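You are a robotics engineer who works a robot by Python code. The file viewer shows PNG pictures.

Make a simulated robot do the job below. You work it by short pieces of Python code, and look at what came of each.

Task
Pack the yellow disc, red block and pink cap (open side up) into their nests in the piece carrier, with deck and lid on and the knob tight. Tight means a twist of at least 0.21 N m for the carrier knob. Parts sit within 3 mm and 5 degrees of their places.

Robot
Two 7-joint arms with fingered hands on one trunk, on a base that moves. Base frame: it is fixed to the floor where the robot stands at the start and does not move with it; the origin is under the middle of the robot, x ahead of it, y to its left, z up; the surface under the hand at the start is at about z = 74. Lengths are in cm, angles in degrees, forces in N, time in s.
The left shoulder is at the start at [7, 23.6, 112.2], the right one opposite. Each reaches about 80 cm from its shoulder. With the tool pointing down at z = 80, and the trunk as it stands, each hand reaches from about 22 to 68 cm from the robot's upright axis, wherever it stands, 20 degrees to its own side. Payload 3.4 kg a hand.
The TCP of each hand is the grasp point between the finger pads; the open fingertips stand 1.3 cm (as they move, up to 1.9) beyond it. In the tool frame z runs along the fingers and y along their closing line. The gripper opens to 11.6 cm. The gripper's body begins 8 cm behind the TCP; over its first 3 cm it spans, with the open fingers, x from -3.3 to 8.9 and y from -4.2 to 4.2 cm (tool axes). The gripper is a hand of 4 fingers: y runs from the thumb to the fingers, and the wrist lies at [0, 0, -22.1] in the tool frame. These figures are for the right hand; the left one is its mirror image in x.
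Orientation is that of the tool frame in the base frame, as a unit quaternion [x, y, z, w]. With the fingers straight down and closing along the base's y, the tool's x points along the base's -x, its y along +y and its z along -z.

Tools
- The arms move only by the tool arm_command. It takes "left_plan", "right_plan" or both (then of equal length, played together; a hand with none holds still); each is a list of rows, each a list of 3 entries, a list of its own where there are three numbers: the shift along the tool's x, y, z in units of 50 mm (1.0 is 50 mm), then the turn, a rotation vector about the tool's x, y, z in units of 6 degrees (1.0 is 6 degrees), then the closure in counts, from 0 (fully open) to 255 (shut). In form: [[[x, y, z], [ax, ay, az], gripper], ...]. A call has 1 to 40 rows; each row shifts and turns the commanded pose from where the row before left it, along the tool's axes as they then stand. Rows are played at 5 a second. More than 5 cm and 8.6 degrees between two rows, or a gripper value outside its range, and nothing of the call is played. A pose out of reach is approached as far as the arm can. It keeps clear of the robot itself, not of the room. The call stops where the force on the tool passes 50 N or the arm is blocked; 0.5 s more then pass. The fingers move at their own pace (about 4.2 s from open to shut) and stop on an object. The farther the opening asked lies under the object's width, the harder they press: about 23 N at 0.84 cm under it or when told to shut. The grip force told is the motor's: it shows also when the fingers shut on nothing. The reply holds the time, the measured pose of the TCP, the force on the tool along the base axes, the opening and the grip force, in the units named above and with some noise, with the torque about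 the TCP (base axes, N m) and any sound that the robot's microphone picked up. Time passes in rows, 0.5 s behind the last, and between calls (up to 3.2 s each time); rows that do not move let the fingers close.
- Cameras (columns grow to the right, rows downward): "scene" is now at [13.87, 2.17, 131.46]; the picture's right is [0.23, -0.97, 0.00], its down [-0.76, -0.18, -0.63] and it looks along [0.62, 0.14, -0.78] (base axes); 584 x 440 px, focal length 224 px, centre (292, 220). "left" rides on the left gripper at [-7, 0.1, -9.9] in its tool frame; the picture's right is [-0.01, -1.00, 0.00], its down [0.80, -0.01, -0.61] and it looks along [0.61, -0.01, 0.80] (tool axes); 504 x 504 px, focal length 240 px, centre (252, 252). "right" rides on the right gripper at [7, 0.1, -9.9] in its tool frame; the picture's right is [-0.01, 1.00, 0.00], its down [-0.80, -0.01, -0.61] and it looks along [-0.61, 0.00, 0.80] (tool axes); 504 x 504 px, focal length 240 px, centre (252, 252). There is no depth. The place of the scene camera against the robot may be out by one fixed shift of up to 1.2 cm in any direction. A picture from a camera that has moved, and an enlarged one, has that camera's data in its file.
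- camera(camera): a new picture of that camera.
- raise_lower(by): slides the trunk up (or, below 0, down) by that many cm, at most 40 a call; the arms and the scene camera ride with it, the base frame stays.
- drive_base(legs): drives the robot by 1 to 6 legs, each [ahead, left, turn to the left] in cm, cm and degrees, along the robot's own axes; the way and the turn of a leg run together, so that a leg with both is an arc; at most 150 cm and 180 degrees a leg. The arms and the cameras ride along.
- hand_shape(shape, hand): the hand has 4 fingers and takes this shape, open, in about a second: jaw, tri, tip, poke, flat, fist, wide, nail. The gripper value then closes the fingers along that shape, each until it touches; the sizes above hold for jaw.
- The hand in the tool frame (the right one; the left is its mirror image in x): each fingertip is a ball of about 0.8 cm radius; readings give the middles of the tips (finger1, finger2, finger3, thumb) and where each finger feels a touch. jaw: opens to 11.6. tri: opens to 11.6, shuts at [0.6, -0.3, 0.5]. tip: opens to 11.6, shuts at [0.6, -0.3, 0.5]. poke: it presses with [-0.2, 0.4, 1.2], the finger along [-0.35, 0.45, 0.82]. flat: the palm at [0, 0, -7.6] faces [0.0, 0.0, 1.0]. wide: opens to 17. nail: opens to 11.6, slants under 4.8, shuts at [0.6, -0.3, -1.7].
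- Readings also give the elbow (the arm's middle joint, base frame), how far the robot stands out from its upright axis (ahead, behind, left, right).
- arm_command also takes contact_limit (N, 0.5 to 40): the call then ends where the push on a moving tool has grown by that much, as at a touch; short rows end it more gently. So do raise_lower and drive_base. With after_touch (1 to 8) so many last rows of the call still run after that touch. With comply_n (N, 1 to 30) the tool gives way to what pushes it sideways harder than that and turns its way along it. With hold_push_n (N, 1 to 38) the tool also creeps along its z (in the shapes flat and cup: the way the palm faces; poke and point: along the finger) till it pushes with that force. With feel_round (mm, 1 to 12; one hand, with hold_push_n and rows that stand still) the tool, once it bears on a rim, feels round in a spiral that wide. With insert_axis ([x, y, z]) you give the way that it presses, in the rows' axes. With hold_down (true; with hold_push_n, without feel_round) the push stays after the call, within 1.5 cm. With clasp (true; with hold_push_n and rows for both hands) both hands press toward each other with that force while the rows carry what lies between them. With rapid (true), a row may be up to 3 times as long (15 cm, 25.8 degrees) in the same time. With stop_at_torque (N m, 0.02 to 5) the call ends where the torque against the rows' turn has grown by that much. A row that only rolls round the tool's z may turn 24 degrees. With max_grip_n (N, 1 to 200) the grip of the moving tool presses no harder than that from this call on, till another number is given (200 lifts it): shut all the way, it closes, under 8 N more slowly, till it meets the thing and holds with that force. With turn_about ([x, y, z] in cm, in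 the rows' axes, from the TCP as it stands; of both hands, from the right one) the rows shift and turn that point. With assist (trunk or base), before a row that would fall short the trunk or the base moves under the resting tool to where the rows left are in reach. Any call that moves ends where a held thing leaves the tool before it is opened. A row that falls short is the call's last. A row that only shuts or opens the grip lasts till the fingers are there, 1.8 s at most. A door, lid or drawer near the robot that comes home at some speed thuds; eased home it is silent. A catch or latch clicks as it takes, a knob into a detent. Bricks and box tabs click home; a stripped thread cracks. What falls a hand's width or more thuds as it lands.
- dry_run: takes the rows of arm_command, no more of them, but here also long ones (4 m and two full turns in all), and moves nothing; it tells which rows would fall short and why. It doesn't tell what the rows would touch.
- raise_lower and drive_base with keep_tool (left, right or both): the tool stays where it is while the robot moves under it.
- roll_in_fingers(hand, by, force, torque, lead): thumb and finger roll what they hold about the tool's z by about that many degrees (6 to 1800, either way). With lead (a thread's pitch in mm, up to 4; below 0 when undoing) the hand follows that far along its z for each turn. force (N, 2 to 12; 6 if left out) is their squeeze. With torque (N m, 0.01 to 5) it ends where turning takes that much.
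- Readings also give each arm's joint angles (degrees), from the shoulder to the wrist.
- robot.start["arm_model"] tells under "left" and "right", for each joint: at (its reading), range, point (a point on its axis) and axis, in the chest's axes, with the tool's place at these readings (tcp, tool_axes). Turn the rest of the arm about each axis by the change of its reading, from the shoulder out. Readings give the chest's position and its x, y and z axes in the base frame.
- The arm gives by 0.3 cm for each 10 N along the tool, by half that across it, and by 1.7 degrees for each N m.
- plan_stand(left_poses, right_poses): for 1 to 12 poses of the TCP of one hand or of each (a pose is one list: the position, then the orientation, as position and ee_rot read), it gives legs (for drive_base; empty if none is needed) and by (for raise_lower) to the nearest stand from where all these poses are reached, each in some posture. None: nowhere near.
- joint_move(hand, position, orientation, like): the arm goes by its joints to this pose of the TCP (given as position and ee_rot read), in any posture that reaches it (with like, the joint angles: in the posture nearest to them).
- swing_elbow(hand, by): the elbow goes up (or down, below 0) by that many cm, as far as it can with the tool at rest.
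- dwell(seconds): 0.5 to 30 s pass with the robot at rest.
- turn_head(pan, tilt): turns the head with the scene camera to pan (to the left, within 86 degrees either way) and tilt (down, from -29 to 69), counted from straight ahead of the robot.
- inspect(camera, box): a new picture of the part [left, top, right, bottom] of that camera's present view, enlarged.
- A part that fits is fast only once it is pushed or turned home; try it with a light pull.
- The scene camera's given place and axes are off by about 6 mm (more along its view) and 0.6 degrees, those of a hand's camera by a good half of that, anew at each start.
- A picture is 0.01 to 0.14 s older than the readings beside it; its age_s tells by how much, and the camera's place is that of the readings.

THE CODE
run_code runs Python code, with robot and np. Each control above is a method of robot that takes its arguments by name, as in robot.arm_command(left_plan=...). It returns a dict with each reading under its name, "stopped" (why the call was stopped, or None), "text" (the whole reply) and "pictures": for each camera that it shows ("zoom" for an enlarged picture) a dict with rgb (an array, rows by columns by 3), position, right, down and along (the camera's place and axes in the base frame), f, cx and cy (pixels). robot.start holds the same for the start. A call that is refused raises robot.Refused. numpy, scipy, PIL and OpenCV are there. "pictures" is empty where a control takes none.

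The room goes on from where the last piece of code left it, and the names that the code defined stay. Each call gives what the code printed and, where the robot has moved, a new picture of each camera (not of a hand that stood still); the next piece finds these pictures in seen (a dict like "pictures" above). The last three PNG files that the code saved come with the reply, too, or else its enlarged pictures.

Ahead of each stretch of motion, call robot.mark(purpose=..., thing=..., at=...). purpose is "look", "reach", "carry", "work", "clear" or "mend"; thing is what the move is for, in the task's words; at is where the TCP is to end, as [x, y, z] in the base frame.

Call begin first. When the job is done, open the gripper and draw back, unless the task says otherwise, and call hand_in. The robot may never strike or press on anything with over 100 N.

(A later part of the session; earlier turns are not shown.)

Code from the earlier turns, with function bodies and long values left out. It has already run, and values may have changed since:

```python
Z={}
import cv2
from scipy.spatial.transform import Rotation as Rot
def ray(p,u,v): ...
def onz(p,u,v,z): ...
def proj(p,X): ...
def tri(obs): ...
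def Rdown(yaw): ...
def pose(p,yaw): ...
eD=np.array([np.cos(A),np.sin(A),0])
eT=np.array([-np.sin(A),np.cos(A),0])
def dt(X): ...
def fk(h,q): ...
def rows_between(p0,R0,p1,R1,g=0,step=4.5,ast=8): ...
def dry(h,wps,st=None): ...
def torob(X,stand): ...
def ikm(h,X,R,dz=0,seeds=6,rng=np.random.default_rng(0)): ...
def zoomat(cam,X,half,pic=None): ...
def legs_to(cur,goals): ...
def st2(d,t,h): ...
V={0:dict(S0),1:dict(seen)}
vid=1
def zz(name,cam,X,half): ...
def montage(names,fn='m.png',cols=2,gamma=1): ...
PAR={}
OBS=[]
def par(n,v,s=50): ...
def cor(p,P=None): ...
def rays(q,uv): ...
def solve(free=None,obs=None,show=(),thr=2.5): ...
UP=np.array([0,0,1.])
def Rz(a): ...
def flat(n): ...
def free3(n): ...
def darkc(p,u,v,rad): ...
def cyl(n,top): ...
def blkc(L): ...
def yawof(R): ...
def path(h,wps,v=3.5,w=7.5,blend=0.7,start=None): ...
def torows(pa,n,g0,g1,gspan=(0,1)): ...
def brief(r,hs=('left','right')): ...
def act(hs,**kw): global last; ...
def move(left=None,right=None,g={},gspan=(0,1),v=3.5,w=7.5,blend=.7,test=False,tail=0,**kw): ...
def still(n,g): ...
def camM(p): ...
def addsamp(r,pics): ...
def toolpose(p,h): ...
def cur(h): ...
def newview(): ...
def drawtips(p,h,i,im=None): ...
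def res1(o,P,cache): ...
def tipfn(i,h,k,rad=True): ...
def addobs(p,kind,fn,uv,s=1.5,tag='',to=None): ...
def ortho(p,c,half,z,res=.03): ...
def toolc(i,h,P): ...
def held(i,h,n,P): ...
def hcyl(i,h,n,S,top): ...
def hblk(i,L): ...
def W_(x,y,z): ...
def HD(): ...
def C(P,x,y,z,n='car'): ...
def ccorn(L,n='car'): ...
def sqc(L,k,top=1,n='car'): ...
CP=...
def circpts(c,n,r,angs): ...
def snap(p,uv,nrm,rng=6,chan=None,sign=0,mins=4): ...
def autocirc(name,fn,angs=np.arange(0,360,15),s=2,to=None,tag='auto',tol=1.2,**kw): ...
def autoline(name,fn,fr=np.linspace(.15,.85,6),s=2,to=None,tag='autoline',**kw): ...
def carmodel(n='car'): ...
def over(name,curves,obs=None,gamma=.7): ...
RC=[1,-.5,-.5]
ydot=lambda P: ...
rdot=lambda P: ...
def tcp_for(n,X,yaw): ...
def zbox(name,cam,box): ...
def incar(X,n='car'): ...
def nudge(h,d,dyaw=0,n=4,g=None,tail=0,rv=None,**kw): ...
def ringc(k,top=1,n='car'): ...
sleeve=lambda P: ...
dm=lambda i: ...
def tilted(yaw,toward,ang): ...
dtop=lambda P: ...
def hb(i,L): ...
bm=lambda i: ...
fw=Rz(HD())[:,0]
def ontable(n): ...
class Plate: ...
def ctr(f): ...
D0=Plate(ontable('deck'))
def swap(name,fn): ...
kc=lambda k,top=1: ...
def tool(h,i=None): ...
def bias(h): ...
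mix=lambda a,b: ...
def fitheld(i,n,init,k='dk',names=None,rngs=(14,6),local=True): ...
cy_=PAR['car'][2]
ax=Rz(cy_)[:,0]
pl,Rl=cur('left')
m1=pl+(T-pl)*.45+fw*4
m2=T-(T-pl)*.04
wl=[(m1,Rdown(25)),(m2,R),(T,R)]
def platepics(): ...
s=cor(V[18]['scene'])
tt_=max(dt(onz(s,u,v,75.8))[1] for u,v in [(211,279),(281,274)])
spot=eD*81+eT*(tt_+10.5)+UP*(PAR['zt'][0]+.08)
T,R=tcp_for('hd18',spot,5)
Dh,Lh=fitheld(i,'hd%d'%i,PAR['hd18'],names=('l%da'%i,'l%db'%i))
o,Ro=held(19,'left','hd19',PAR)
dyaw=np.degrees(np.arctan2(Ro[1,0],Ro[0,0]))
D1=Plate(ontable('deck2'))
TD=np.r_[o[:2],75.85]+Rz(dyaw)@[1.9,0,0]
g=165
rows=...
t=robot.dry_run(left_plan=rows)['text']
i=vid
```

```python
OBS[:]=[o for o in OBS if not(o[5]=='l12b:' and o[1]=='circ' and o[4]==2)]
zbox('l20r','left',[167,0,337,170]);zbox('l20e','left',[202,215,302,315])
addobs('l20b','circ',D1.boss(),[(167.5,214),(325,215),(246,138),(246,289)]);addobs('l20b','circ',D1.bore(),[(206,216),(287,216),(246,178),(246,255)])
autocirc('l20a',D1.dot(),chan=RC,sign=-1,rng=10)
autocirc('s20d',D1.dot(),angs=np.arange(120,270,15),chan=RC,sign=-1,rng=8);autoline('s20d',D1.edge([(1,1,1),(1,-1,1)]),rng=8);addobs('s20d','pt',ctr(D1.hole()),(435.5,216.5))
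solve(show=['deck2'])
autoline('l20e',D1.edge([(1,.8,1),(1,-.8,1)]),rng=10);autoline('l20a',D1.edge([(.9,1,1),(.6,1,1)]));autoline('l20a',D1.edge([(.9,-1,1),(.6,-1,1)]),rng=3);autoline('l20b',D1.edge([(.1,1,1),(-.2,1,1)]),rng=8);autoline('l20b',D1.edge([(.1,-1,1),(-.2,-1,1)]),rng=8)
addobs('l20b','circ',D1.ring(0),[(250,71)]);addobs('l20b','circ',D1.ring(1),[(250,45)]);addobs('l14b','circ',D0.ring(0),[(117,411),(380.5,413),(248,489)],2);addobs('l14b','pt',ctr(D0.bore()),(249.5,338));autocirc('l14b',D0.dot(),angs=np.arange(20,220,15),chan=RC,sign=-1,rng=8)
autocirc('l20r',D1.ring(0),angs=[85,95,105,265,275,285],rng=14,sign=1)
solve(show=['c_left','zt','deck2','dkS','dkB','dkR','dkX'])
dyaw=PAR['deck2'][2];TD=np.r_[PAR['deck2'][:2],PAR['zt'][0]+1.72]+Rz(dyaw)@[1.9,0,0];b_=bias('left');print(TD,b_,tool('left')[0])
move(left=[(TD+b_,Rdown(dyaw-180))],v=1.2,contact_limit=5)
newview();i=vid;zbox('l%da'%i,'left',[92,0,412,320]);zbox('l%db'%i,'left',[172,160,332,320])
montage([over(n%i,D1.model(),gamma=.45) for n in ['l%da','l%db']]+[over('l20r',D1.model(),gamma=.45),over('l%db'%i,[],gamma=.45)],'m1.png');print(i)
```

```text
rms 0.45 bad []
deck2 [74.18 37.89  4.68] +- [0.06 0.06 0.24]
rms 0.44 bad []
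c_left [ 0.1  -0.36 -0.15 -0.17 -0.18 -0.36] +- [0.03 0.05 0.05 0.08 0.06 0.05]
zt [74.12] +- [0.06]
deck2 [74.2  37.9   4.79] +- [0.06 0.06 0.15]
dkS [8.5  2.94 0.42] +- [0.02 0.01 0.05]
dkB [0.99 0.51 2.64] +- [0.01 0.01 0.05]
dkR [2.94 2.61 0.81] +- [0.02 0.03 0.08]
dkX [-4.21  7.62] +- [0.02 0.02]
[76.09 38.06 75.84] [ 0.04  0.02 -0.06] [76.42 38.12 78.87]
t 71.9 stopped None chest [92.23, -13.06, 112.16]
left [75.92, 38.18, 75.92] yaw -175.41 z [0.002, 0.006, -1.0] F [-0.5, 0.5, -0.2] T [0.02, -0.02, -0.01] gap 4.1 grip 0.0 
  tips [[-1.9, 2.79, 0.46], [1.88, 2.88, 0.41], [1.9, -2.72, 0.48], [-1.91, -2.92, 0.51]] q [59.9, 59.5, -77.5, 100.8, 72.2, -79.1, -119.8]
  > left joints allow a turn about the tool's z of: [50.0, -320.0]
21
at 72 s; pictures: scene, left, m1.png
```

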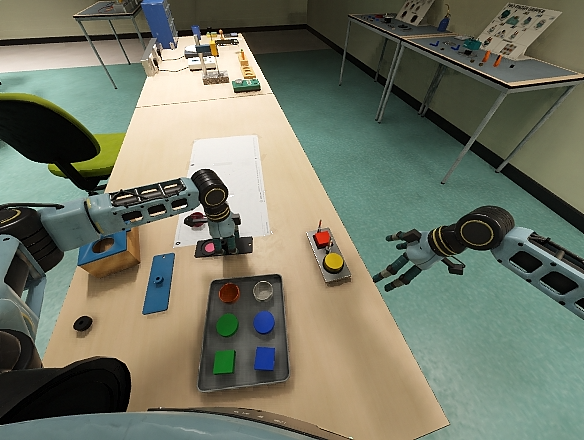

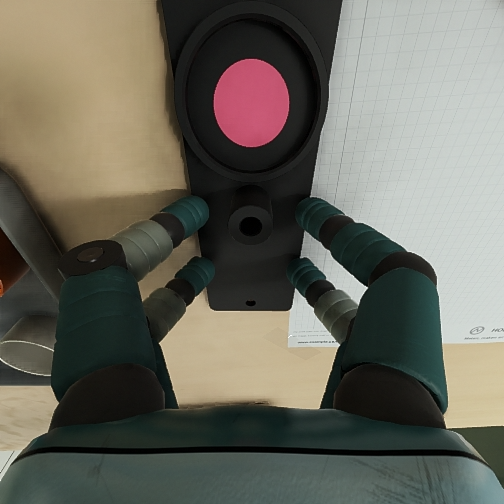

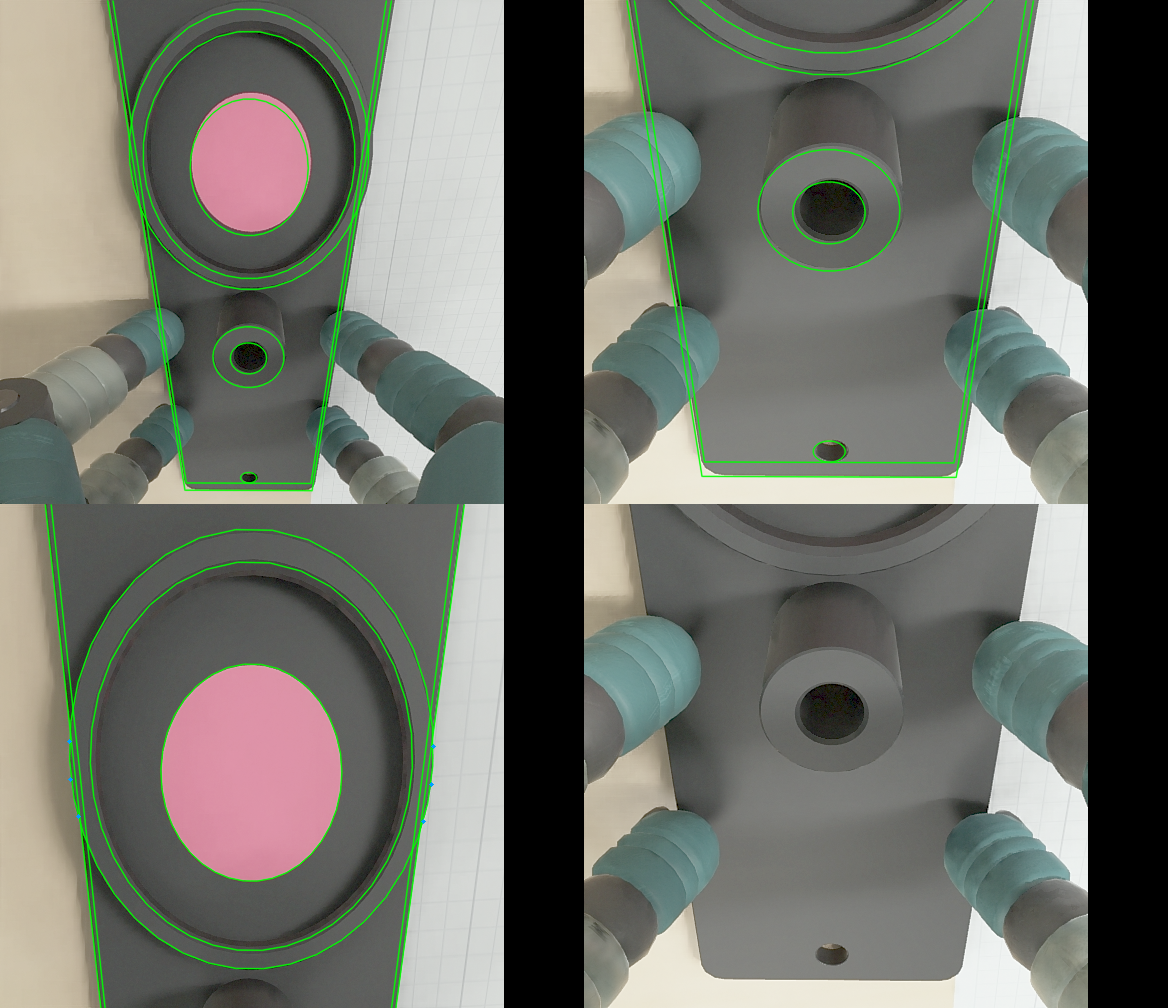

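```python
addobs('l21b','circ',D1.boss(),[(176,207),(319.5,208),(248,143),(248,267.5)]);addobs('l21b','pt',ctr(D1.hole()),(248,450.5));autocirc('l21a',D1.dot(),chan=RC,sign=-1,rng=10,tol=2);autoline('l21b',D1.edge([(1,.8,1),(1,-.8,1)]),rng=8)
solve(show=['deck2',('v',21,'left')])
t,R=tool('left');e=R.inv().apply(np.r_[PAR['deck2'][:2],PAR['zt']+1.3]-t);print(t,e,yawof(R))
if abs(e[0]+1.9)<.08 and abs(e[1])<.2:
    act(['left'],left_plan=still(4,255),max_grip_n=8)
    newview();i=vid;zbox('l%da'%i,'left',[92,0,412,320]);zbox('l%db'%i,'left',[172,160,332,320])
    montage([over(n%i,[],gamma=.45) for n in ['l%da','l%db']],'m1.png');print(i)
```

```text
rms 0.43 bad []
deck2 [74.15 37.91  4.79] +- [0.05 0.05 0.12]
('v', 21, 'left') [-0.02  0.02  0.07  0.   -0.01 -0.  ] +- [0.04 0.04 0.04 0.05 0.05 0.05]
[76.05 38.08 75.89] [-1.9   0.02  0.47] -175.53405215697205
t 76.2 stopped None chest [92.25, -13.09, 112.16]
left [75.94, 38.16, 75.97] yaw -175.3 z [0.002, 0.006, -1.0] F [0.1, 0.9, 2.0] T [0.0, -0.05, 0.01] gap 0.87 grip 5.4 
  tips [[-1.91, 1.54, 0.39], [1.95, 0.61, 0.5], [1.86, -0.48, 0.44], [-1.92, -1.47, 0.4]] q [59.9, 59.6, -77.4, 100.8, 72.3, -79.1, -119.8]
  > left_mean force: [0.01, 0.03, 1.54]
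  > left_touch: [[-2.01, 0.99, 0.34], -, -, [-2.01, -0.98, 0.41]]
  > right_mean force: [-0.1, 0.07, 0.0]
  > left joints allow a turn about the tool's z of: [50.0, -320.0]
22
at 76 s; pictures: scene, left, m1.png
```

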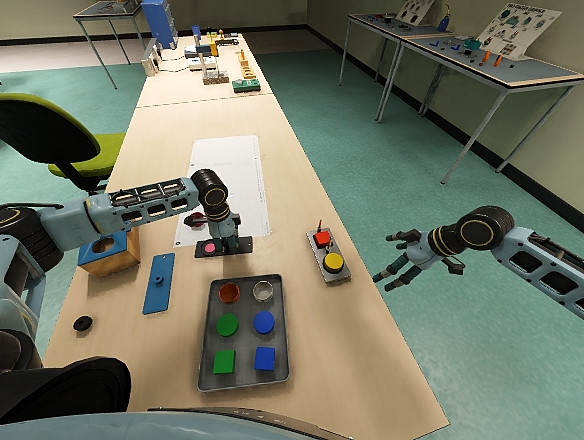

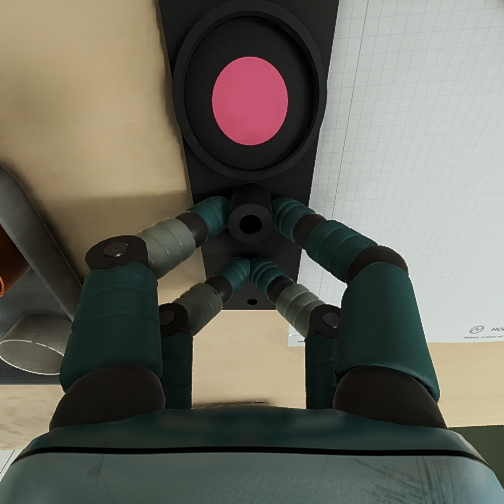

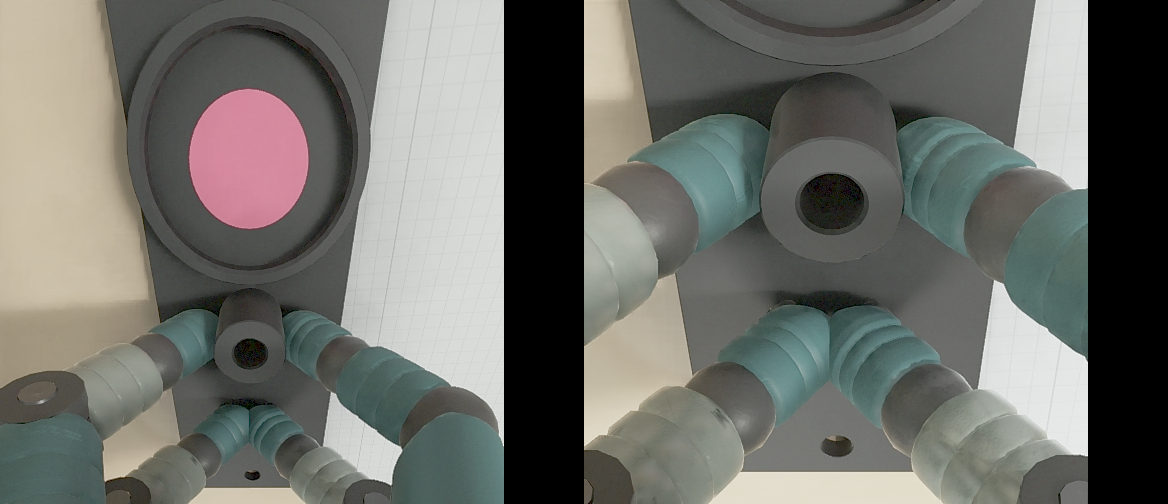

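```python
R180=Rz(180)
def heldY(i,n,P): o,R=held(i,'left',n,P);return o,R@R180
def fitY(i,n,init,k='dk',rngs=(14,6)):
    par(n,init,[.3,.3,.3,3,5,4]);Dh=Plate(lambda P:heldY(i,n,P),k);a_,b_='l%da'%i,'l%db'%i
    for rg in rngs:
        L=[]
        autoline(b_,Dh.edge([(1,.8,1),(1,-.8,1)]),rng=rg,to=L,s=1)
        for sy in (1,-1):
            autoline(a_,Dh.edge([(-.88,sy,1),(-.7 if k=='dk' else -.4,sy,1)]),rng=rg,to=L,s=1);autoline(a_,Dh.edge([(-.3,sy,1),(-.08,sy,1)]),rng=min(rg,8),to=L,s=1)
        if k=='dk': autocirc(a_,Dh.dot(),chan=RC,sign=-1,rng=rg,to=L,s=1,tol=2)
        if rg<8 or k!='dk':
            autocirc(b_,Dh.hole(),rng=4,to=L,s=3,mins=1);autocirc(b_,Dh.circ(lambda P:(0,P[k+'B'][2]-.06,P['boreI'][0])),rng=rg,to=L,s=2,mins=1,sign=1)
        solve(free=[n],obs=L,show=[n] if rg==rngs[-1] else [],thr=4)
    return Dh,L
par('boreI',.45,.05)
Dh,Lh=fitY(22,'hd22',[-2,0,1.77,0,0,0]);im0=over('l22b',Dh.model(),Lh,gamma=.45)
def picsY():
    newview();i=vid
    zbox('l%da'%i,'left',[92,0,412,320]);zbox('l%db'%i,'left',[167,160,337,330]);zz('s%dk'%i,'scene',C(PAR,0,0,4),56);zz('r%dk'%i,'right',C(PAR,0,0,4),105);zz('r%dp'%i,'right',CP['top'](PAR),42)
    return i
T,R=tcp_for('hd22',CP['top'](PAR)+[0,0,.6],cy_-180);pl,Rl=cur('left')
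m1=pl+(T-pl)*.45;m1[2]=85.5;m2=T-(T-pl)*.04;m2[2]=T[2]+1.2
wl=[(pl+[0,0,3],Rl),(m1,Rdown(-120)),(m2,R),(T,R)];print(T)
assert move(left=wl+[(T-[0,0,6.5],R)],test=True,w=8)
robot.mark(purpose='carry',thing='deck',at=(T-[0,0,6.4]).round(1).tolist())
move(left=wl,w=8,blend=.5)
i=picsY();Dh,Lh=fitY(i,'hd%d'%i,PAR['hd22'])
montage([over(n%i,[],Lh,gamma=.55) for n in ['l%da','l%db','s%dk','r%dk','r%dp']]+[over('r%dk'%i,carmodel()+Dh.model())],'m1.png');print(i)
```

```text
rms 1.12 bad [('l22a:autoline', [-0.0, -0.0, -0.0, -0.0, 5.0, 6.0])]
rms 0.97 bad [('l22a:autoline', [-0.0, 0.0, 0.0, 6.0])]
hd22 [-1.97  0.03  1.79 -0.04 -0.19 -1.15] +- [0.01 0.01 0.01 0.26 0.08 0.09]
[104.52  36.79  85.86]
rows 18 DRY: ['every row is in reach']
t 80.5 stopped None chest [92.31, -13.03, 112.05]
left [104.82, 36.96, 85.99] yaw -76.77 z [0.003, -0.002, -1.0] F [0.6, 0.6, -1.0] T [0.05, 0.06, -0.01] gap 0.69 grip 8.3 
  tips [[-1.91, 1.54, 0.39], [1.95, 0.61, 0.5], [1.86, -0.48, 0.44], [-1.88, -1.46, 0.45]] q [72.3, 7.6, -71.3, 70.3, 67.9, -98.4, -4.2]
  > left_touch: [[-2.02, 1.09, 0.33], -, -, [-1.95, -0.96, 0.52]]
  > left joints allow a turn about the tool's z of: [170.0, -190.0]
rms 0.14 bad []
rms 0.66 bad []
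hd23 [-2.03  0.01  1.85 -0.12 -0.32 -0.21] +- [0.01 0.01 0.01 0.25 0.08 0.09]
23
at 80 s; pictures: scene, left, m1.png
```

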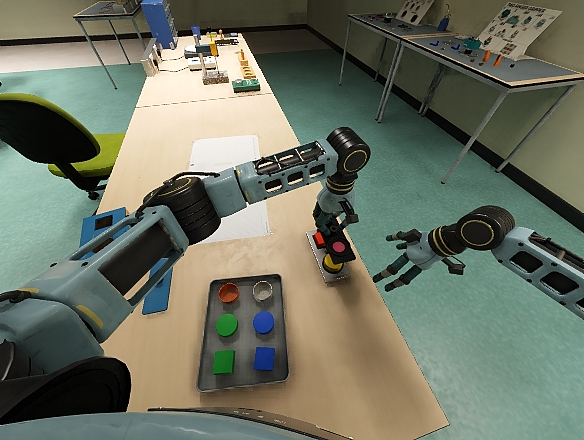

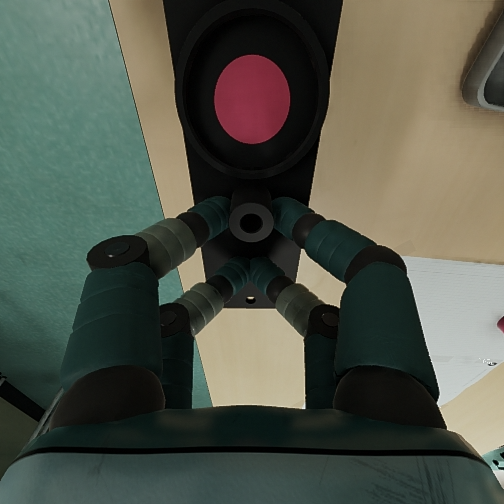

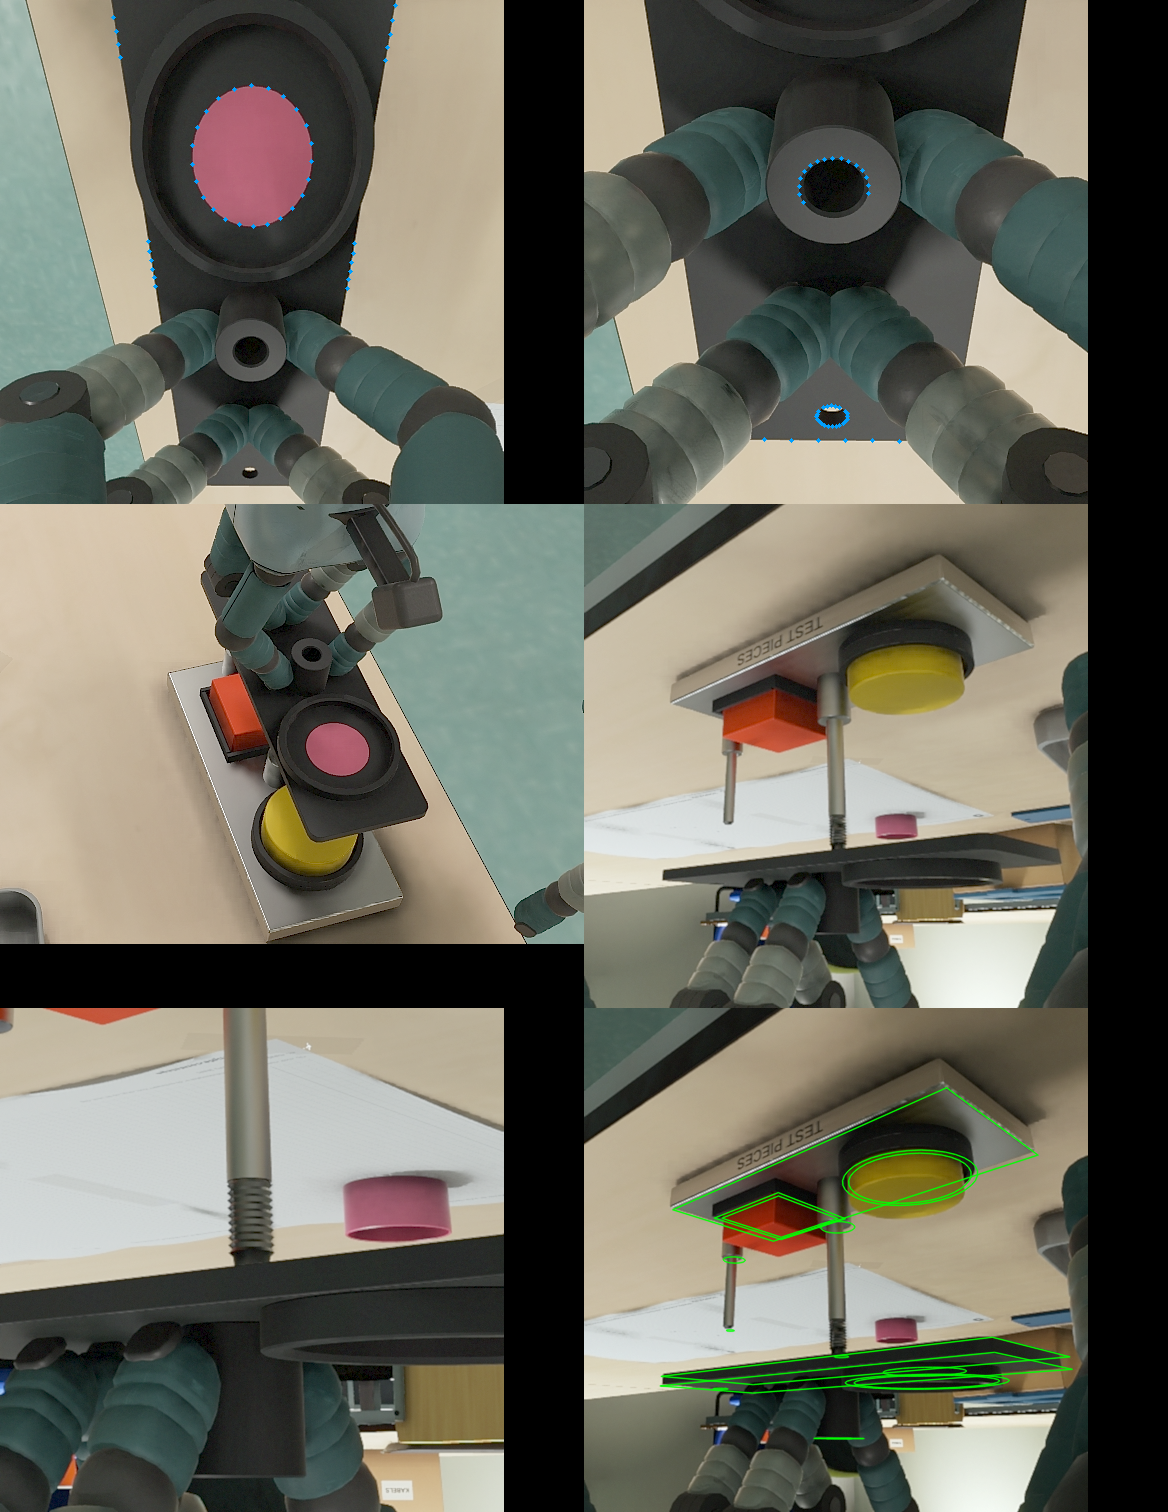

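```python
_res2=res1
def res1(o,P,cache):
    p,kind,fn,uv,s,tag=o
    if kind=='cyl':
        if id(p) not in cache: cache[id(p)]=cor(p,P)
        q=cache[id(p)];c,n,r=fn(P);d=rays(q,uv);m=np.cross(d,n);m/=np.linalg.norm(m,axis=1)[:,None];w=c-q['position']
        return (np.abs(m@w)-r)/(w@q['along'])*q['f']/s
    return _res2(o,P,cache)
def autocyl(name,fn,zs,sides=(1,-1),s=1,to=None,**kw):
    p=Z[name];q=cor(p);c,n,r=fn(PAR);m=np.cross(c-q['position'],n);m/=np.linalg.norm(m);m*=np.sign(m@q['right']);k=0
    for sd in sides:
        uv=proj(q,c+np.outer(zs,n)+sd*r*m);t=uv[-1]-uv[0];t/=np.linalg.norm(t);e=snap(p,uv,[np.array([-t[1],t[0]])]*len(uv),**kw)
        if len(e): addobs(name,'cyl',fn,e,s,'cyl',to);k+=len(e)
    return k
par('postR',[.4,.3],.02)
cpost=lambda P:(C(P,0,0,0),UP,P['postR'][0]);spost=lambda P:(C(P,P['carX'][2],0,0),UP,P['postR'][1])
def incarpose(n): return lambda P:(C(P,*P[n][:3]),Rz(P['car'][2])@Rot.from_rotvec(np.radians(P[n][3:])).as_matrix())
def loose(i):
    for c in ('scene','right'): par(('v',i,c),np.zeros(6),[.1,.1,.1,.2,.2,.2] if c=='right' else [.06,.06,.06,.08,.08,.08])
def initpp(n,o,Ro): par(n,np.r_[incar(o),np.degrees(Rot.from_matrix(Rz(PAR['car'][2]).T@Ro).as_rotvec())],[.2,.2,.2,.5,.4,.4]);print('by readings',PAR[n])
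i=23;loose(i);initpp('pp23',*heldY(i,'hd23',PAR));Dp=Plate(incarpose('pp23'))
zz('r23q','right',C(PAR,7,-1,5),56);zz('r23e','right',C(PAR,-6,0,4),84);zz('s23z','scene',C(PAR,-1,0,4),44)
montage([over(n,[],gamma=.55) for n in ['r23q','r23e','s23z','r23p']],'m1.png')
```

```text
by readings [-0.07 -0.37  8.49 -0.22  0.4  -0.85]
at 80 s; pictures: m1.png
```

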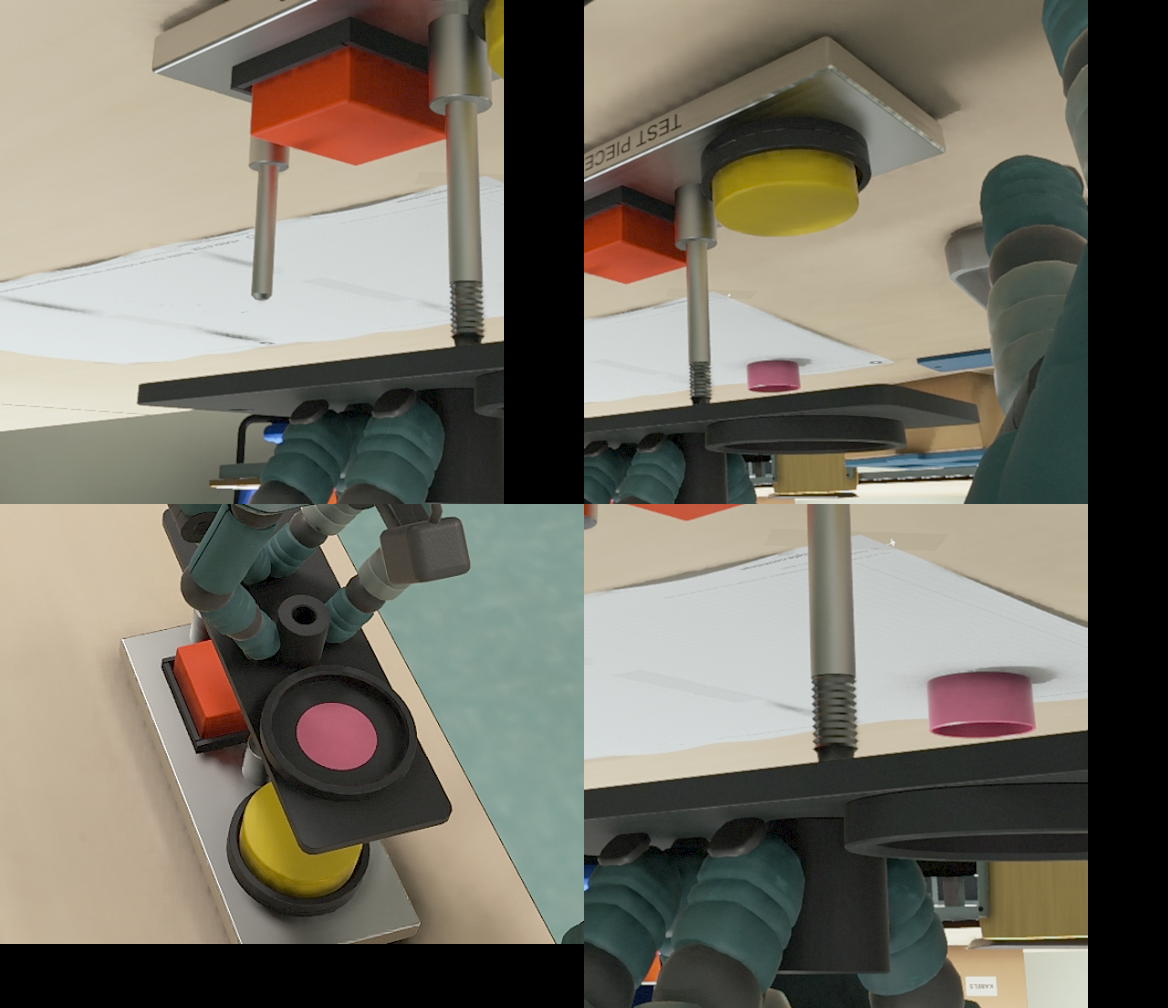

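```python
L0=[]
addobs('r23q','pt',ccorn([(1,-1)]),[(152.5,70)],1.5,to=L0);addobs('r23q','pt',CP['stop'],(261.5,299),1,to=L0);addobs('r23e','pt',ccorn([(-1,-1),(-1,1)]),[(246.5,63),(361,151)],1.5,to=L0)
addobs('s23z','pt',ccorn([(1,1),(-1,-1)]),[(122.5,135.5),(421,419)],1.2,to=L0);addobs('s23z','pt',sqc([(-1,1)],0,0),[(197,250.5)],1.2,to=L0)
fr=[('v',23,'scene'),('v',23,'right')];solve(free=fr,obs=L0)
print(autocyl('r23p',cpost,np.linspace(4,6.2,6),to=L0,rng=4),autocyl('r23q',spost,np.linspace(3,5.5,5),to=L0,rng=4))
autoline('s23k',ccorn([(-1,1),(-1,-1)]),to=L0,rng=3);autoline('s23z',ccorn([(-1,-1),(-.7,-1)]),to=L0,rng=4)
solve(free=fr,obs=L0,show=fr)
for rg in (10,4):
    L=list(L0)
    autocirc('s23z',Dp.dot(),chan=RC,sign=-1,rng=rg,to=L,s=1.5);addobs('s23z','pt',ctr(Dp.bore()),(304,111),1,to=L)
    autoline('s23z',Dp.edge([(-.9,1,0),(.2,1,0)]),rng=rg,to=L);autoline('s23z',Dp.edge([(.6,1,0),(.9,1,0)]),rng=rg,to=L);autoline('s23z',Dp.edge([(-.9,-1,1),(-.7,-1,1)]),rng=rg,to=L)
    autoline('r23k',Dp.edge([(-.9,-1,0),(.95,-1,0)]),fr=[0,.1,.2,.65,.8,.95],rng=rg,to=L,s=1)
    addobs('r23p','cyl',Dp.boss(),[(303.5,380),(305,460)],1,to=L);addobs('r23p','cyl',Dp.ring(0),[(260.5,325)],1.5,to=L);addobs('r23e','cyl',Dp.ring(0),[(121,435),(321.5,432)],1,to=L)
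    solve(free=fr+['pp23'],obs=L,show=['pp23'])
montage([over(n,carmodel()+Dp.model(),L,gamma=.55) for n in ['r23q','r23e','s23z','r23p']],'m1.png')
```

```text
rms 0.76 bad []
12 10
rms 0.59 bad []
('v', 23, 'scene') [-0.01 -0.02  0.01  0.04 -0.03 -0.  ] +- [0.05 0.05 0.06 0.05 0.05 0.07]
('v', 23, 'right') [ 0.19  0.14 -0.04 -0.04 -0.05  0.23] +- [0.05 0.07 0.06 0.13 0.11 0.11]
rms 0.6 bad [('r23e:', [-1.0, 4.0, -0.0, 0.0]), ('s23z:autoline', [-0.0, 3.0, -6.0, 3.0, -0.0, -0.0])]
pp23 [ 0.05 -0.26  8.58  0.04  0.69 -0.8 ] +- [0.02 0.03 0.03 0.4  0.16 0.17]
rms 0.56 bad [('r23e:', [-1.0, 4.0, -0.0, 0.0])]
pp23 [ 0.05 -0.27  8.59  0.09  0.68 -0.78] +- [0.02 0.02 0.03 0.4  0.16 0.17]
at 80 s; pictures: m1.png
```

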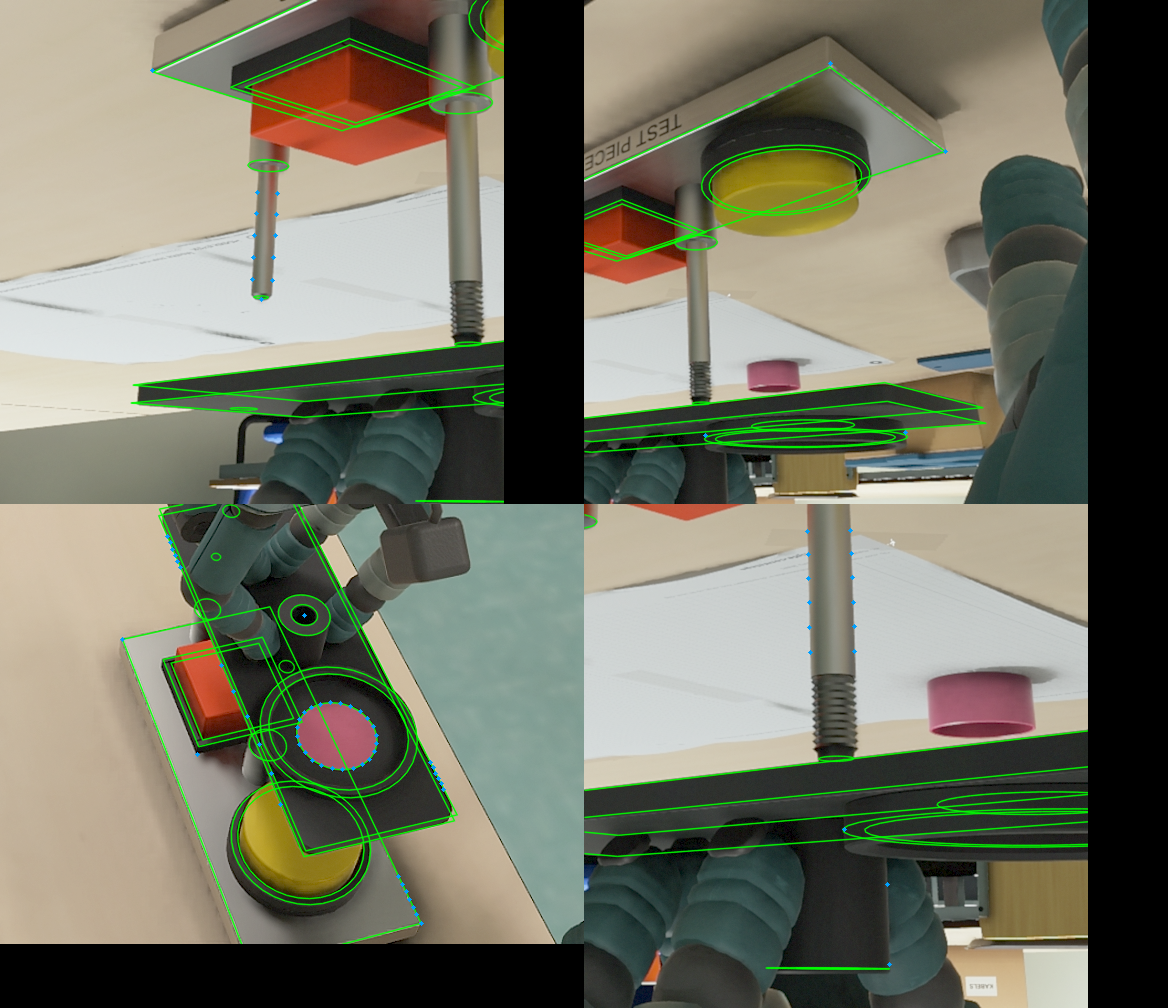

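```python
def carry_view(i,j):
    loose(i)
    for c in ('scene','right'):
        q=cor(V[j][c]);p=V[i][c];M=np.stack([p['right'],p['down'],p['along']],1);M2=np.stack([q['right'],q['down'],q['along']],1)
        x=np.r_[M.T@(q['position']-p['position']),np.degrees(Rot.from_matrix(M.T@M2).as_rotvec())]
        par(('v',i,c),x,[.03,.03,.03,.04,.04,.04])
def track(i,j,pts):
    L=[]
    for c,X in pts:
        a,b=Z['%s%dk'%(c,j)],Z['%s%dk'%(c,i)];ua=proj(cor(a),X);ub=proj(cor(b),X);h=12;r=9
        ia=np.round(ua).astype(int);ib=np.round(ub).astype(int)
        if min(ia.min(),ib.min())<h+r or max(ia[1],ib[1])>a['rgb'].shape[0]-h-r-1: continue
        m=cv2.matchTemplate(b['rgb'][ib[1]-h-r:ib[1]+h+r+1,ib[0]-h-r:ib[0]+h+r+1].copy(),a['rgb'][ia[1]-h:ia[1]+h+1,ia[0]-h:ia[0]+h+1].copy(),cv2.TM_CCOEFF_NORMED)
        mm=cv2.resize(m,None,fx=9,fy=9,interpolation=cv2.INTER_CUBIC);y,x=np.unravel_index(mm.argmax(),mm.shape)
        if mm.max()>.9: addobs('%s%dk'%(c,i),'pt',(lambda P,X=X:X),ua-ia+ib+np.array([(x-4)/9-r,(y-4)/9-r]),.5,to=L)
    return L
def refpts():
    W_,L_=PAR['carS'][1],PAR['carS'][0]
    return [('r',C(PAR,*q)) for q in [(L_,-W_,-.3),(-L_,-W_,-.5),(-L_,W_,-.3),(-1.5,-W_,-.6),(2,-W_,-.6)]]+[('s',C(PAR,*q)) for q in [(L_,W_,0),(-L_,-W_,0),(-L_+.6,W_,0)]]
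def locate(i,j,x0,k='dk'):
    carry_view(i,j);fr=[('v',i,'scene'),('v',i,'right')];L0=track(i,j,refpts());print('tracked',len(L0));solve(free=fr,obs=L0)
    n='pp%d'%i;par(n,x0,[.2,.2,.2,.4,.4,.4]);Dp=Plate(incarpose(n),k);sz='s%dz'%i;zz(sz,'scene',C(PAR,0,0,x0[2]-1),44);zz('r%dz'%i,'right',C(PAR,-1,0,x0[2]),63)
    for rg in (8,4):
        L=list(L0)
        if k=='dk':
            autocirc(sz,Dp.dot(),chan=RC,sign=-1,rng=rg,to=L,s=1.5);autocyl('r%dz'%i,Dp.ring(0),np.array([-.2,-.1,0]),sides=(1,),rng=rg,to=L,s=2)
        autocirc(sz,Dp.bore(),rng=min(rg,5),to=L,s=3,mins=1,sign=1)
        autoline(sz,Dp.edge([(-.9,1,0),(.2,1,0)]),rng=rg,to=L);autoline(sz,Dp.edge([(.6,1,0),(.9,1,0)]),rng=rg,to=L);autoline(sz,Dp.edge([(-.9,-1,1),(-.7,-1,1)]),rng=rg,to=L);autoline(sz,Dp.edge([(-1,.8,0),(-1,-.8,0)]),rng=rg,to=L)
        autoline('r%dk'%i,Dp.edge([(-.9,-1,0),(.95,-1,0)]),fr=[0,.1,.2,.65,.8,.95],rng=rg,to=L,s=1)
        autocyl('r%dz'%i,Dp.boss(),np.linspace(-.9,-.2,4),sides=(1,),rng=rg,to=L,s=2)
        solve(free=fr+[n],obs=L,show=[n] if rg==4 else [])
    return Dp,L
def correct(x,dz,h='left',n=3,**kw):
    Rc=Rz(PAR['car'][2]);w=-Rc@x[3:];o=C(PAR,*x[:3]);t=cur(h)[0]
    d=Rc@np.array([-x[0],-x[1],dz])+np.cross(np.radians(w),t-o)
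    return nudge(h,d,rv=w,n=n,**kw)
correct(PAR['pp23']*[1,1,1,0,.9,1],-.3)
i=picsY();Dp,L=locate(i,23,[0,0,8.3,0,0,0]);_=fitY(i,'hd%d'%i,PAR['hd23'])
montage([over(n%i,carmodel()+Dp.model(),L,gamma=.55) for n in ['s%dz','r%dz']],'m1.png')
```

```text
t 81.4 stopped None chest [92.31, -13.03, 112.05]
left [104.24, 36.87, 85.5] yaw -76.03 z [-0.008, 0.006, -1.0] F [1.2, 0.5, 0.3] T [0.02, -0.04, -0.01] gap 0.69 grip 8.0 
  tips [[-1.91, 1.54, 0.39], [1.95, 0.61, 0.5], [1.86, -0.48, 0.44], [-1.88, -1.46, 0.45]] q [71.8, 8.6, -71.7, 72.0, 67.3, -98.6, -2.9]
  > left_touch: [[-1.98, 0.97, 0.36], -, -, [-1.97, -0.97, 0.54]]
  > left joints allow a turn about the tool's z of: [170.0, -190.0]
moved [-0.64 -0.05 -0.31] asked [-0.27 -0.13 -0.28]
tracked 5
rms 4.04 bad [('r24k:', [3.0, -1.0]), ('r24k:', [5.0, 0.0])]
rms 2.49 bad [('r24k:', [3.0, -1.0]), ('r24k:', [6.0, 0.0]), ('s24z:auto', [-7.0, 0.0, 6.0, 0.0, -4.0]), ('s24z:autoline', [1.0, -6.0])]
rms 2.23 bad [('r24k:', [3.0, -1.0]), ('r24k:', [5.0, 0.0]), ('s24z:auto', [-0.0, 5.0, -1.0])]
pp24 [-0.17 -0.18  8.17  0.15 -0.06 -0.09] +- [0.05 0.05 0.03 0.39 0.14 0.21]
rms 0.12 bad []
rms 0.66 bad []
hd24 [-2.03  0.01  1.85 -0.13 -0.33 -0.24] +- [0.01 0.01 0.01 0.25 0.08 0.09]
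at 81 s; pictures: scene, left, m1.png
```

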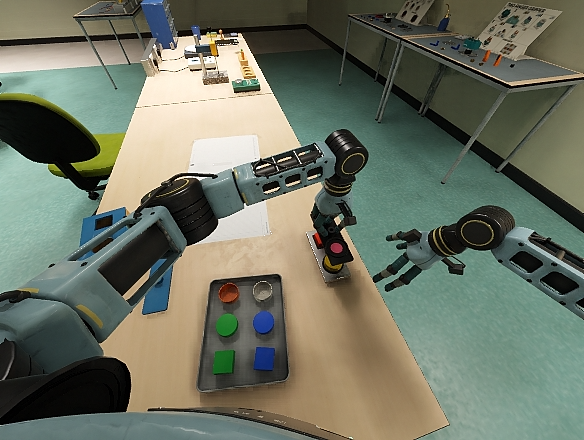

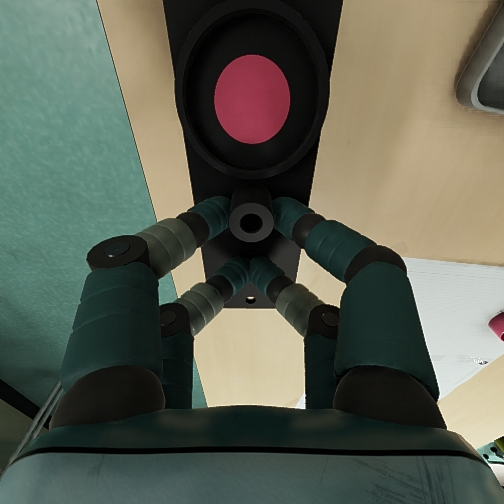

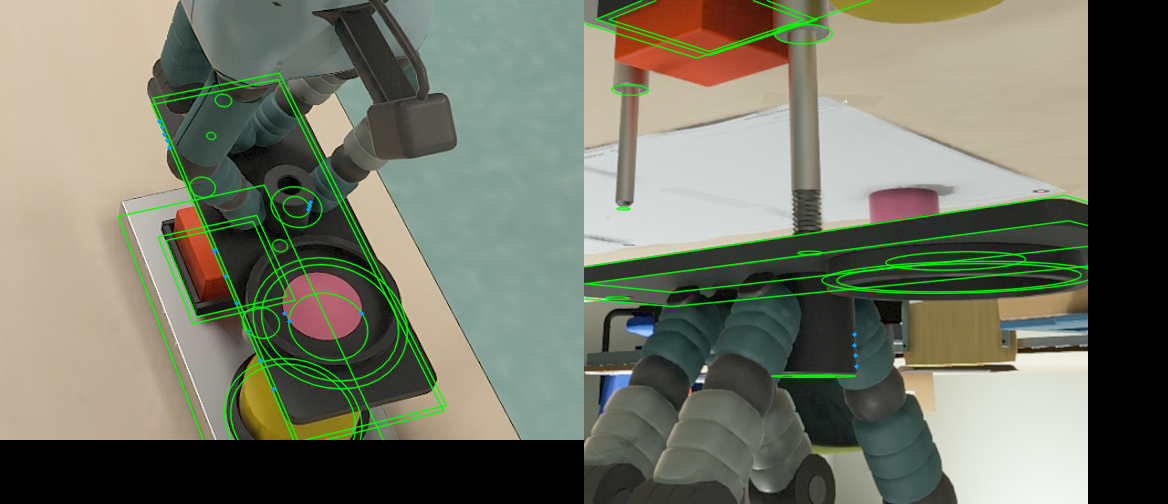

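```python
def carry_view(i,j):
    for c in ('scene','right'):
        q=cor(V[j][c]);p=V[i][c];M=np.stack([p['right'],p['down'],p['along']],1);M2=np.stack([q['right'],q['down'],q['along']],1)
        x=np.r_[M.T@(q['position']-p['position']),np.degrees(Rot.from_matrix(M.T@M2).as_rotvec())]-PAR['c_'+c]
        par(('v',i,c),x,[.03,.03,.03,.04,.04,.04])
initpp('tmp',*heldY(24,'hd24',PAR))
Dp,L=locate(i,23,[0,.1,8.25,0,0,0])
montage([over(n%i,carmodel()+Dp.model(),L,gamma=.55) for n in ['s%dz','r%dz']],'m1.png')
```

```text
by readings [ 0.06  0.25  8.16  0.2  -0.13 -0.21]
tracked 8
rms 0.15 bad []
rms 0.39 bad [('s24z:autoline', [-1.0, -1.0, 5.0, 3.0, -0.0, -1.0])]
rms 0.34 bad []
pp24 [ 0.11  0.28  8.23  0.11  0.03 -0.08] +- [0.02 0.02 0.02 0.35 0.14 0.17]
at 81 s; pictures: m1.png
```

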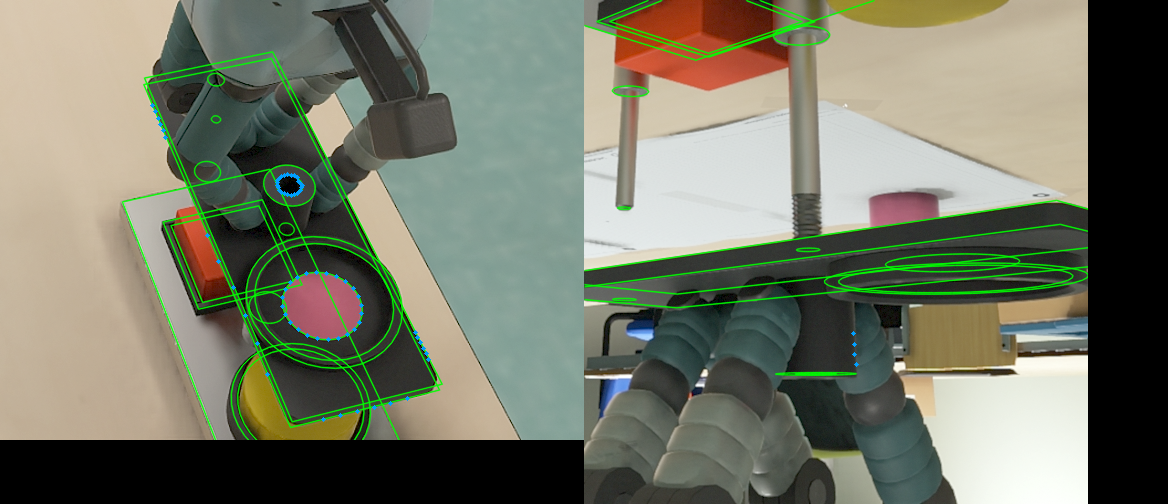

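```python
correct(PAR['pp24']*[1,.9,1,0,0,0],-.08,n=3,tail=1)
i=picsY();Dp,L=locate(i,24,[0,0,8.15,0,0,0]);initpp('tmp',*heldY(i,'hd24',PAR))
x=PAR['pp%d'%i]
if np.hypot(*x[:2])<.13:
    correct(x*[.6,.6,1,0,0,0],6.3-x[2],n=8,contact_limit=3)
    i=picsY();_=fitY(i,'hd%d'%i,PAR['hd24']);initpp('tmp',*heldY(i,'hd%d'%i,PAR));Dp,L=locate(i,i-1,PAR['tmp']*[.5,.5,1,1,1,1])
montage([over(n%i,carmodel()+Dp.model(),L,gamma=.55) for n in ['s%dz','r%dz']],'m1.png');print(i)
```

```text
t 82.2 stopped None chest [92.32, -13.03, 112.05]
left [104.44, 36.87, 85.47] yaw -76.03 z [-0.008, 0.006, -1.0] F [0.6, -0.4, -0.6] T [0.03, 0.02, -0.01] gap 0.69 grip 8.2 
  tips [[-1.91, 1.54, 0.39], [1.95, 0.61, 0.5], [1.86, -0.48, 0.44], [-1.88, -1.46, 0.45]] q [72.0, 8.0, -71.7, 71.3, 67.2, -98.6, -3.1]
  > left_touch: [[-1.95, 1.01, 0.39], -, -, [-1.98, -0.99, 0.46]]
  > left joints allow a turn about the tool's z of: [170.0, -190.0]
moved [ 0.41 -0.06  0.1 ] asked [ 0.27 -0.04 -0.08]
tracked 8
rms 0.15 bad []
rms 0.32 bad []
rms 0.33 bad []
pp25 [ 0.05  0.03  8.25  0.15  0.02 -0.12] +- [0.02 0.02 0.02 0.35 0.14 0.17]
by readings [-0.09 -0.13  8.26  0.28 -0.14 -0.22]
t 84.5 stopped stopped in row 8 (left hand): the force on the tool changed by as much as was asked; the commanded pose now lies on the row's line, as far along as the tool got chest [92.3, -13.02, 112.05]
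left [104.56, 36.8, 84.09] yaw -76.03 z [-0.008, 0.006, -1.0] F [-0.2, 1.5, 0.6] T [0.04, 0.01, 0.0] gap 0.7 grip 8.1 
  tips [[-1.91, 1.54, 0.39], [1.95, 0.61, 0.5], [1.86, -0.48, 0.44], [-1.79, -1.43, 0.51]] q [70.5, 7.8, -72.4, 70.7, 66.2, -97.0, -3.4]
  > left_touch: [[-1.96, 1.02, 0.37], -, -, [-2.04, -1.06, 0.53]]
  > left joints allow a turn about the tool's z of: [170.0, -190.0]
  > stopped in row 8 (left hand): the force on the tool changed by as much as was asked; the commanded pose now lies on the row's line, as far along as the tool got
moved [-0.09 -0.06 -1.54] asked [ 0.02 -0.02 -1.95]
rms 0.13 bad []
rms 0.73 bad []
hd26 [-2.02  0.01  1.84 -0.31 -0.36 -0.29] +- [0.01 0.01 0.01 0.24 0.08 0.09]
by readings [-0.12 -0.04  6.73  0.01 -0.09 -0.1 ]
tracked 5
rms 0.34 bad []
rms 0.45 bad []
rms 0.37 bad []
pp26 [-0.   -0.02  6.69  0.11  0.06 -0.09] +- [0.03 0.04 0.03 0.35 0.15 0.17]
26
at 84 s; pictures: scene, left, m1.png
```

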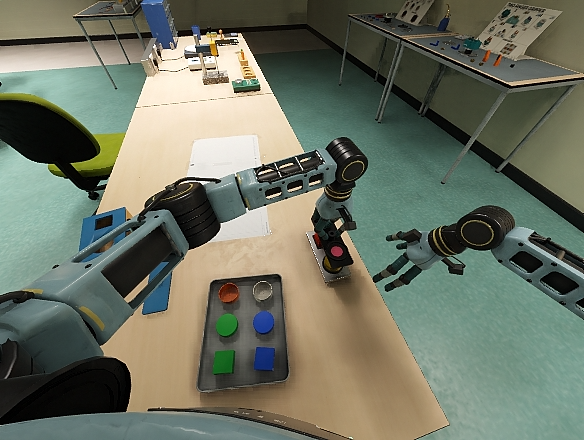

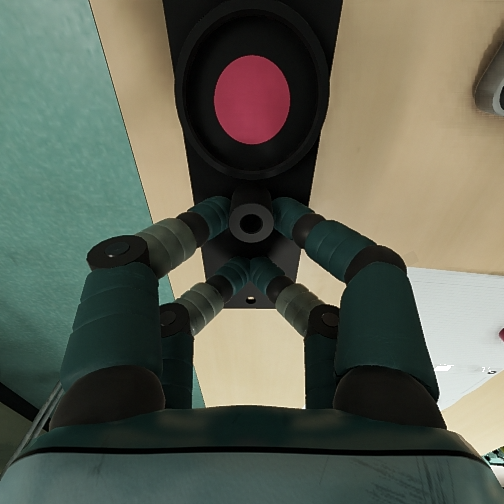

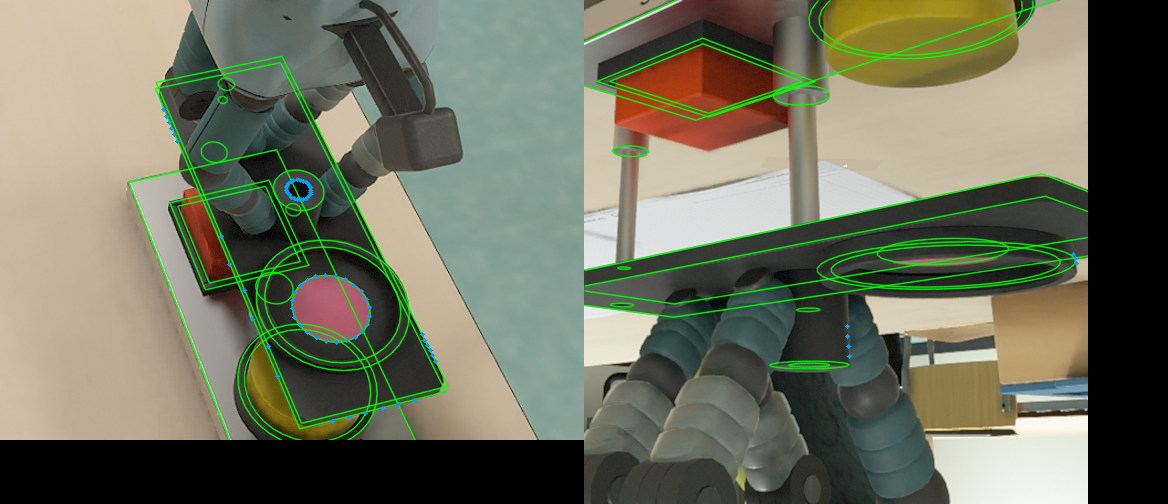

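```python
nudge('left',ax*.05+[0,0,-4.55],n=14,contact_limit=6)
i=picsY();_=fitY(i,'hd%d'%i,PAR['hd24']);initpp('tmp',*heldY(i,'hd%d'%i,PAR));Dp,L=locate(i,25,PAR['tmp']*[.3,.3,1,1,1,1])
montage([over(n%i,carmodel()+Dp.model(),L,gamma=.55) for n in ['s%dz','r%dz']]+[over(n%i,[],gamma=.5) for n in ['l%db','r%dk']],'m1.png');print(i)
```

```text
t 85.6 stopped stopped in row 3 (left hand): the force on the tool changed by as much as was asked; the commanded pose now lies on the row's line, as far along as the tool got chest [92.3, -13.02, 112.04]
left [104.54, 36.79, 84.09] yaw -76.03 z [-0.008, 0.006, -1.0] F [0.2, 0.9, 1.4] T [0.04, 0.02, 0.03] gap 0.64 grip 7.6 
  tips [[-1.92, 1.48, 0.4], [1.95, 0.61, 0.5], [1.86, -0.48, 0.44], [-1.79, -1.43, 0.51]] q [70.4, 7.9, -72.3, 70.7, 66.1, -97.0, -3.4]
  > left_touch: [[-1.96, 1.01, 0.38], -, -, [-2.03, -0.99, 0.5]]
  > left joints allow a turn about the tool's z of: [170.0, -200.0]
  > stopped in row 3 (left hand): the force on the tool changed by as much as was asked; the commanded pose now lies on the row's line, as far along as the tool got
moved [-0.03 -0.   -0.  ] asked [-0.01  0.05 -4.55]
rms 0.11 bad []
rms 0.73 bad []
hd27 [-2.03  0.02  1.84 -0.82 -0.41 -0.19] +- [0.01 0.01 0.01 0.24 0.08 0.09]
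by readings [-0.12 -0.02  6.73 -0.51 -0.02 -0.18]
tracked 6
rms 0.48 bad []
rms 0.41 bad []
rms 0.41 bad []
pp27 [-0.01 -0.    6.68 -0.42  0.12 -0.18] +- [0.02 0.03 0.02 0.35 0.15 0.17]
27
at 86 s; pictures: scene, m1.png
```

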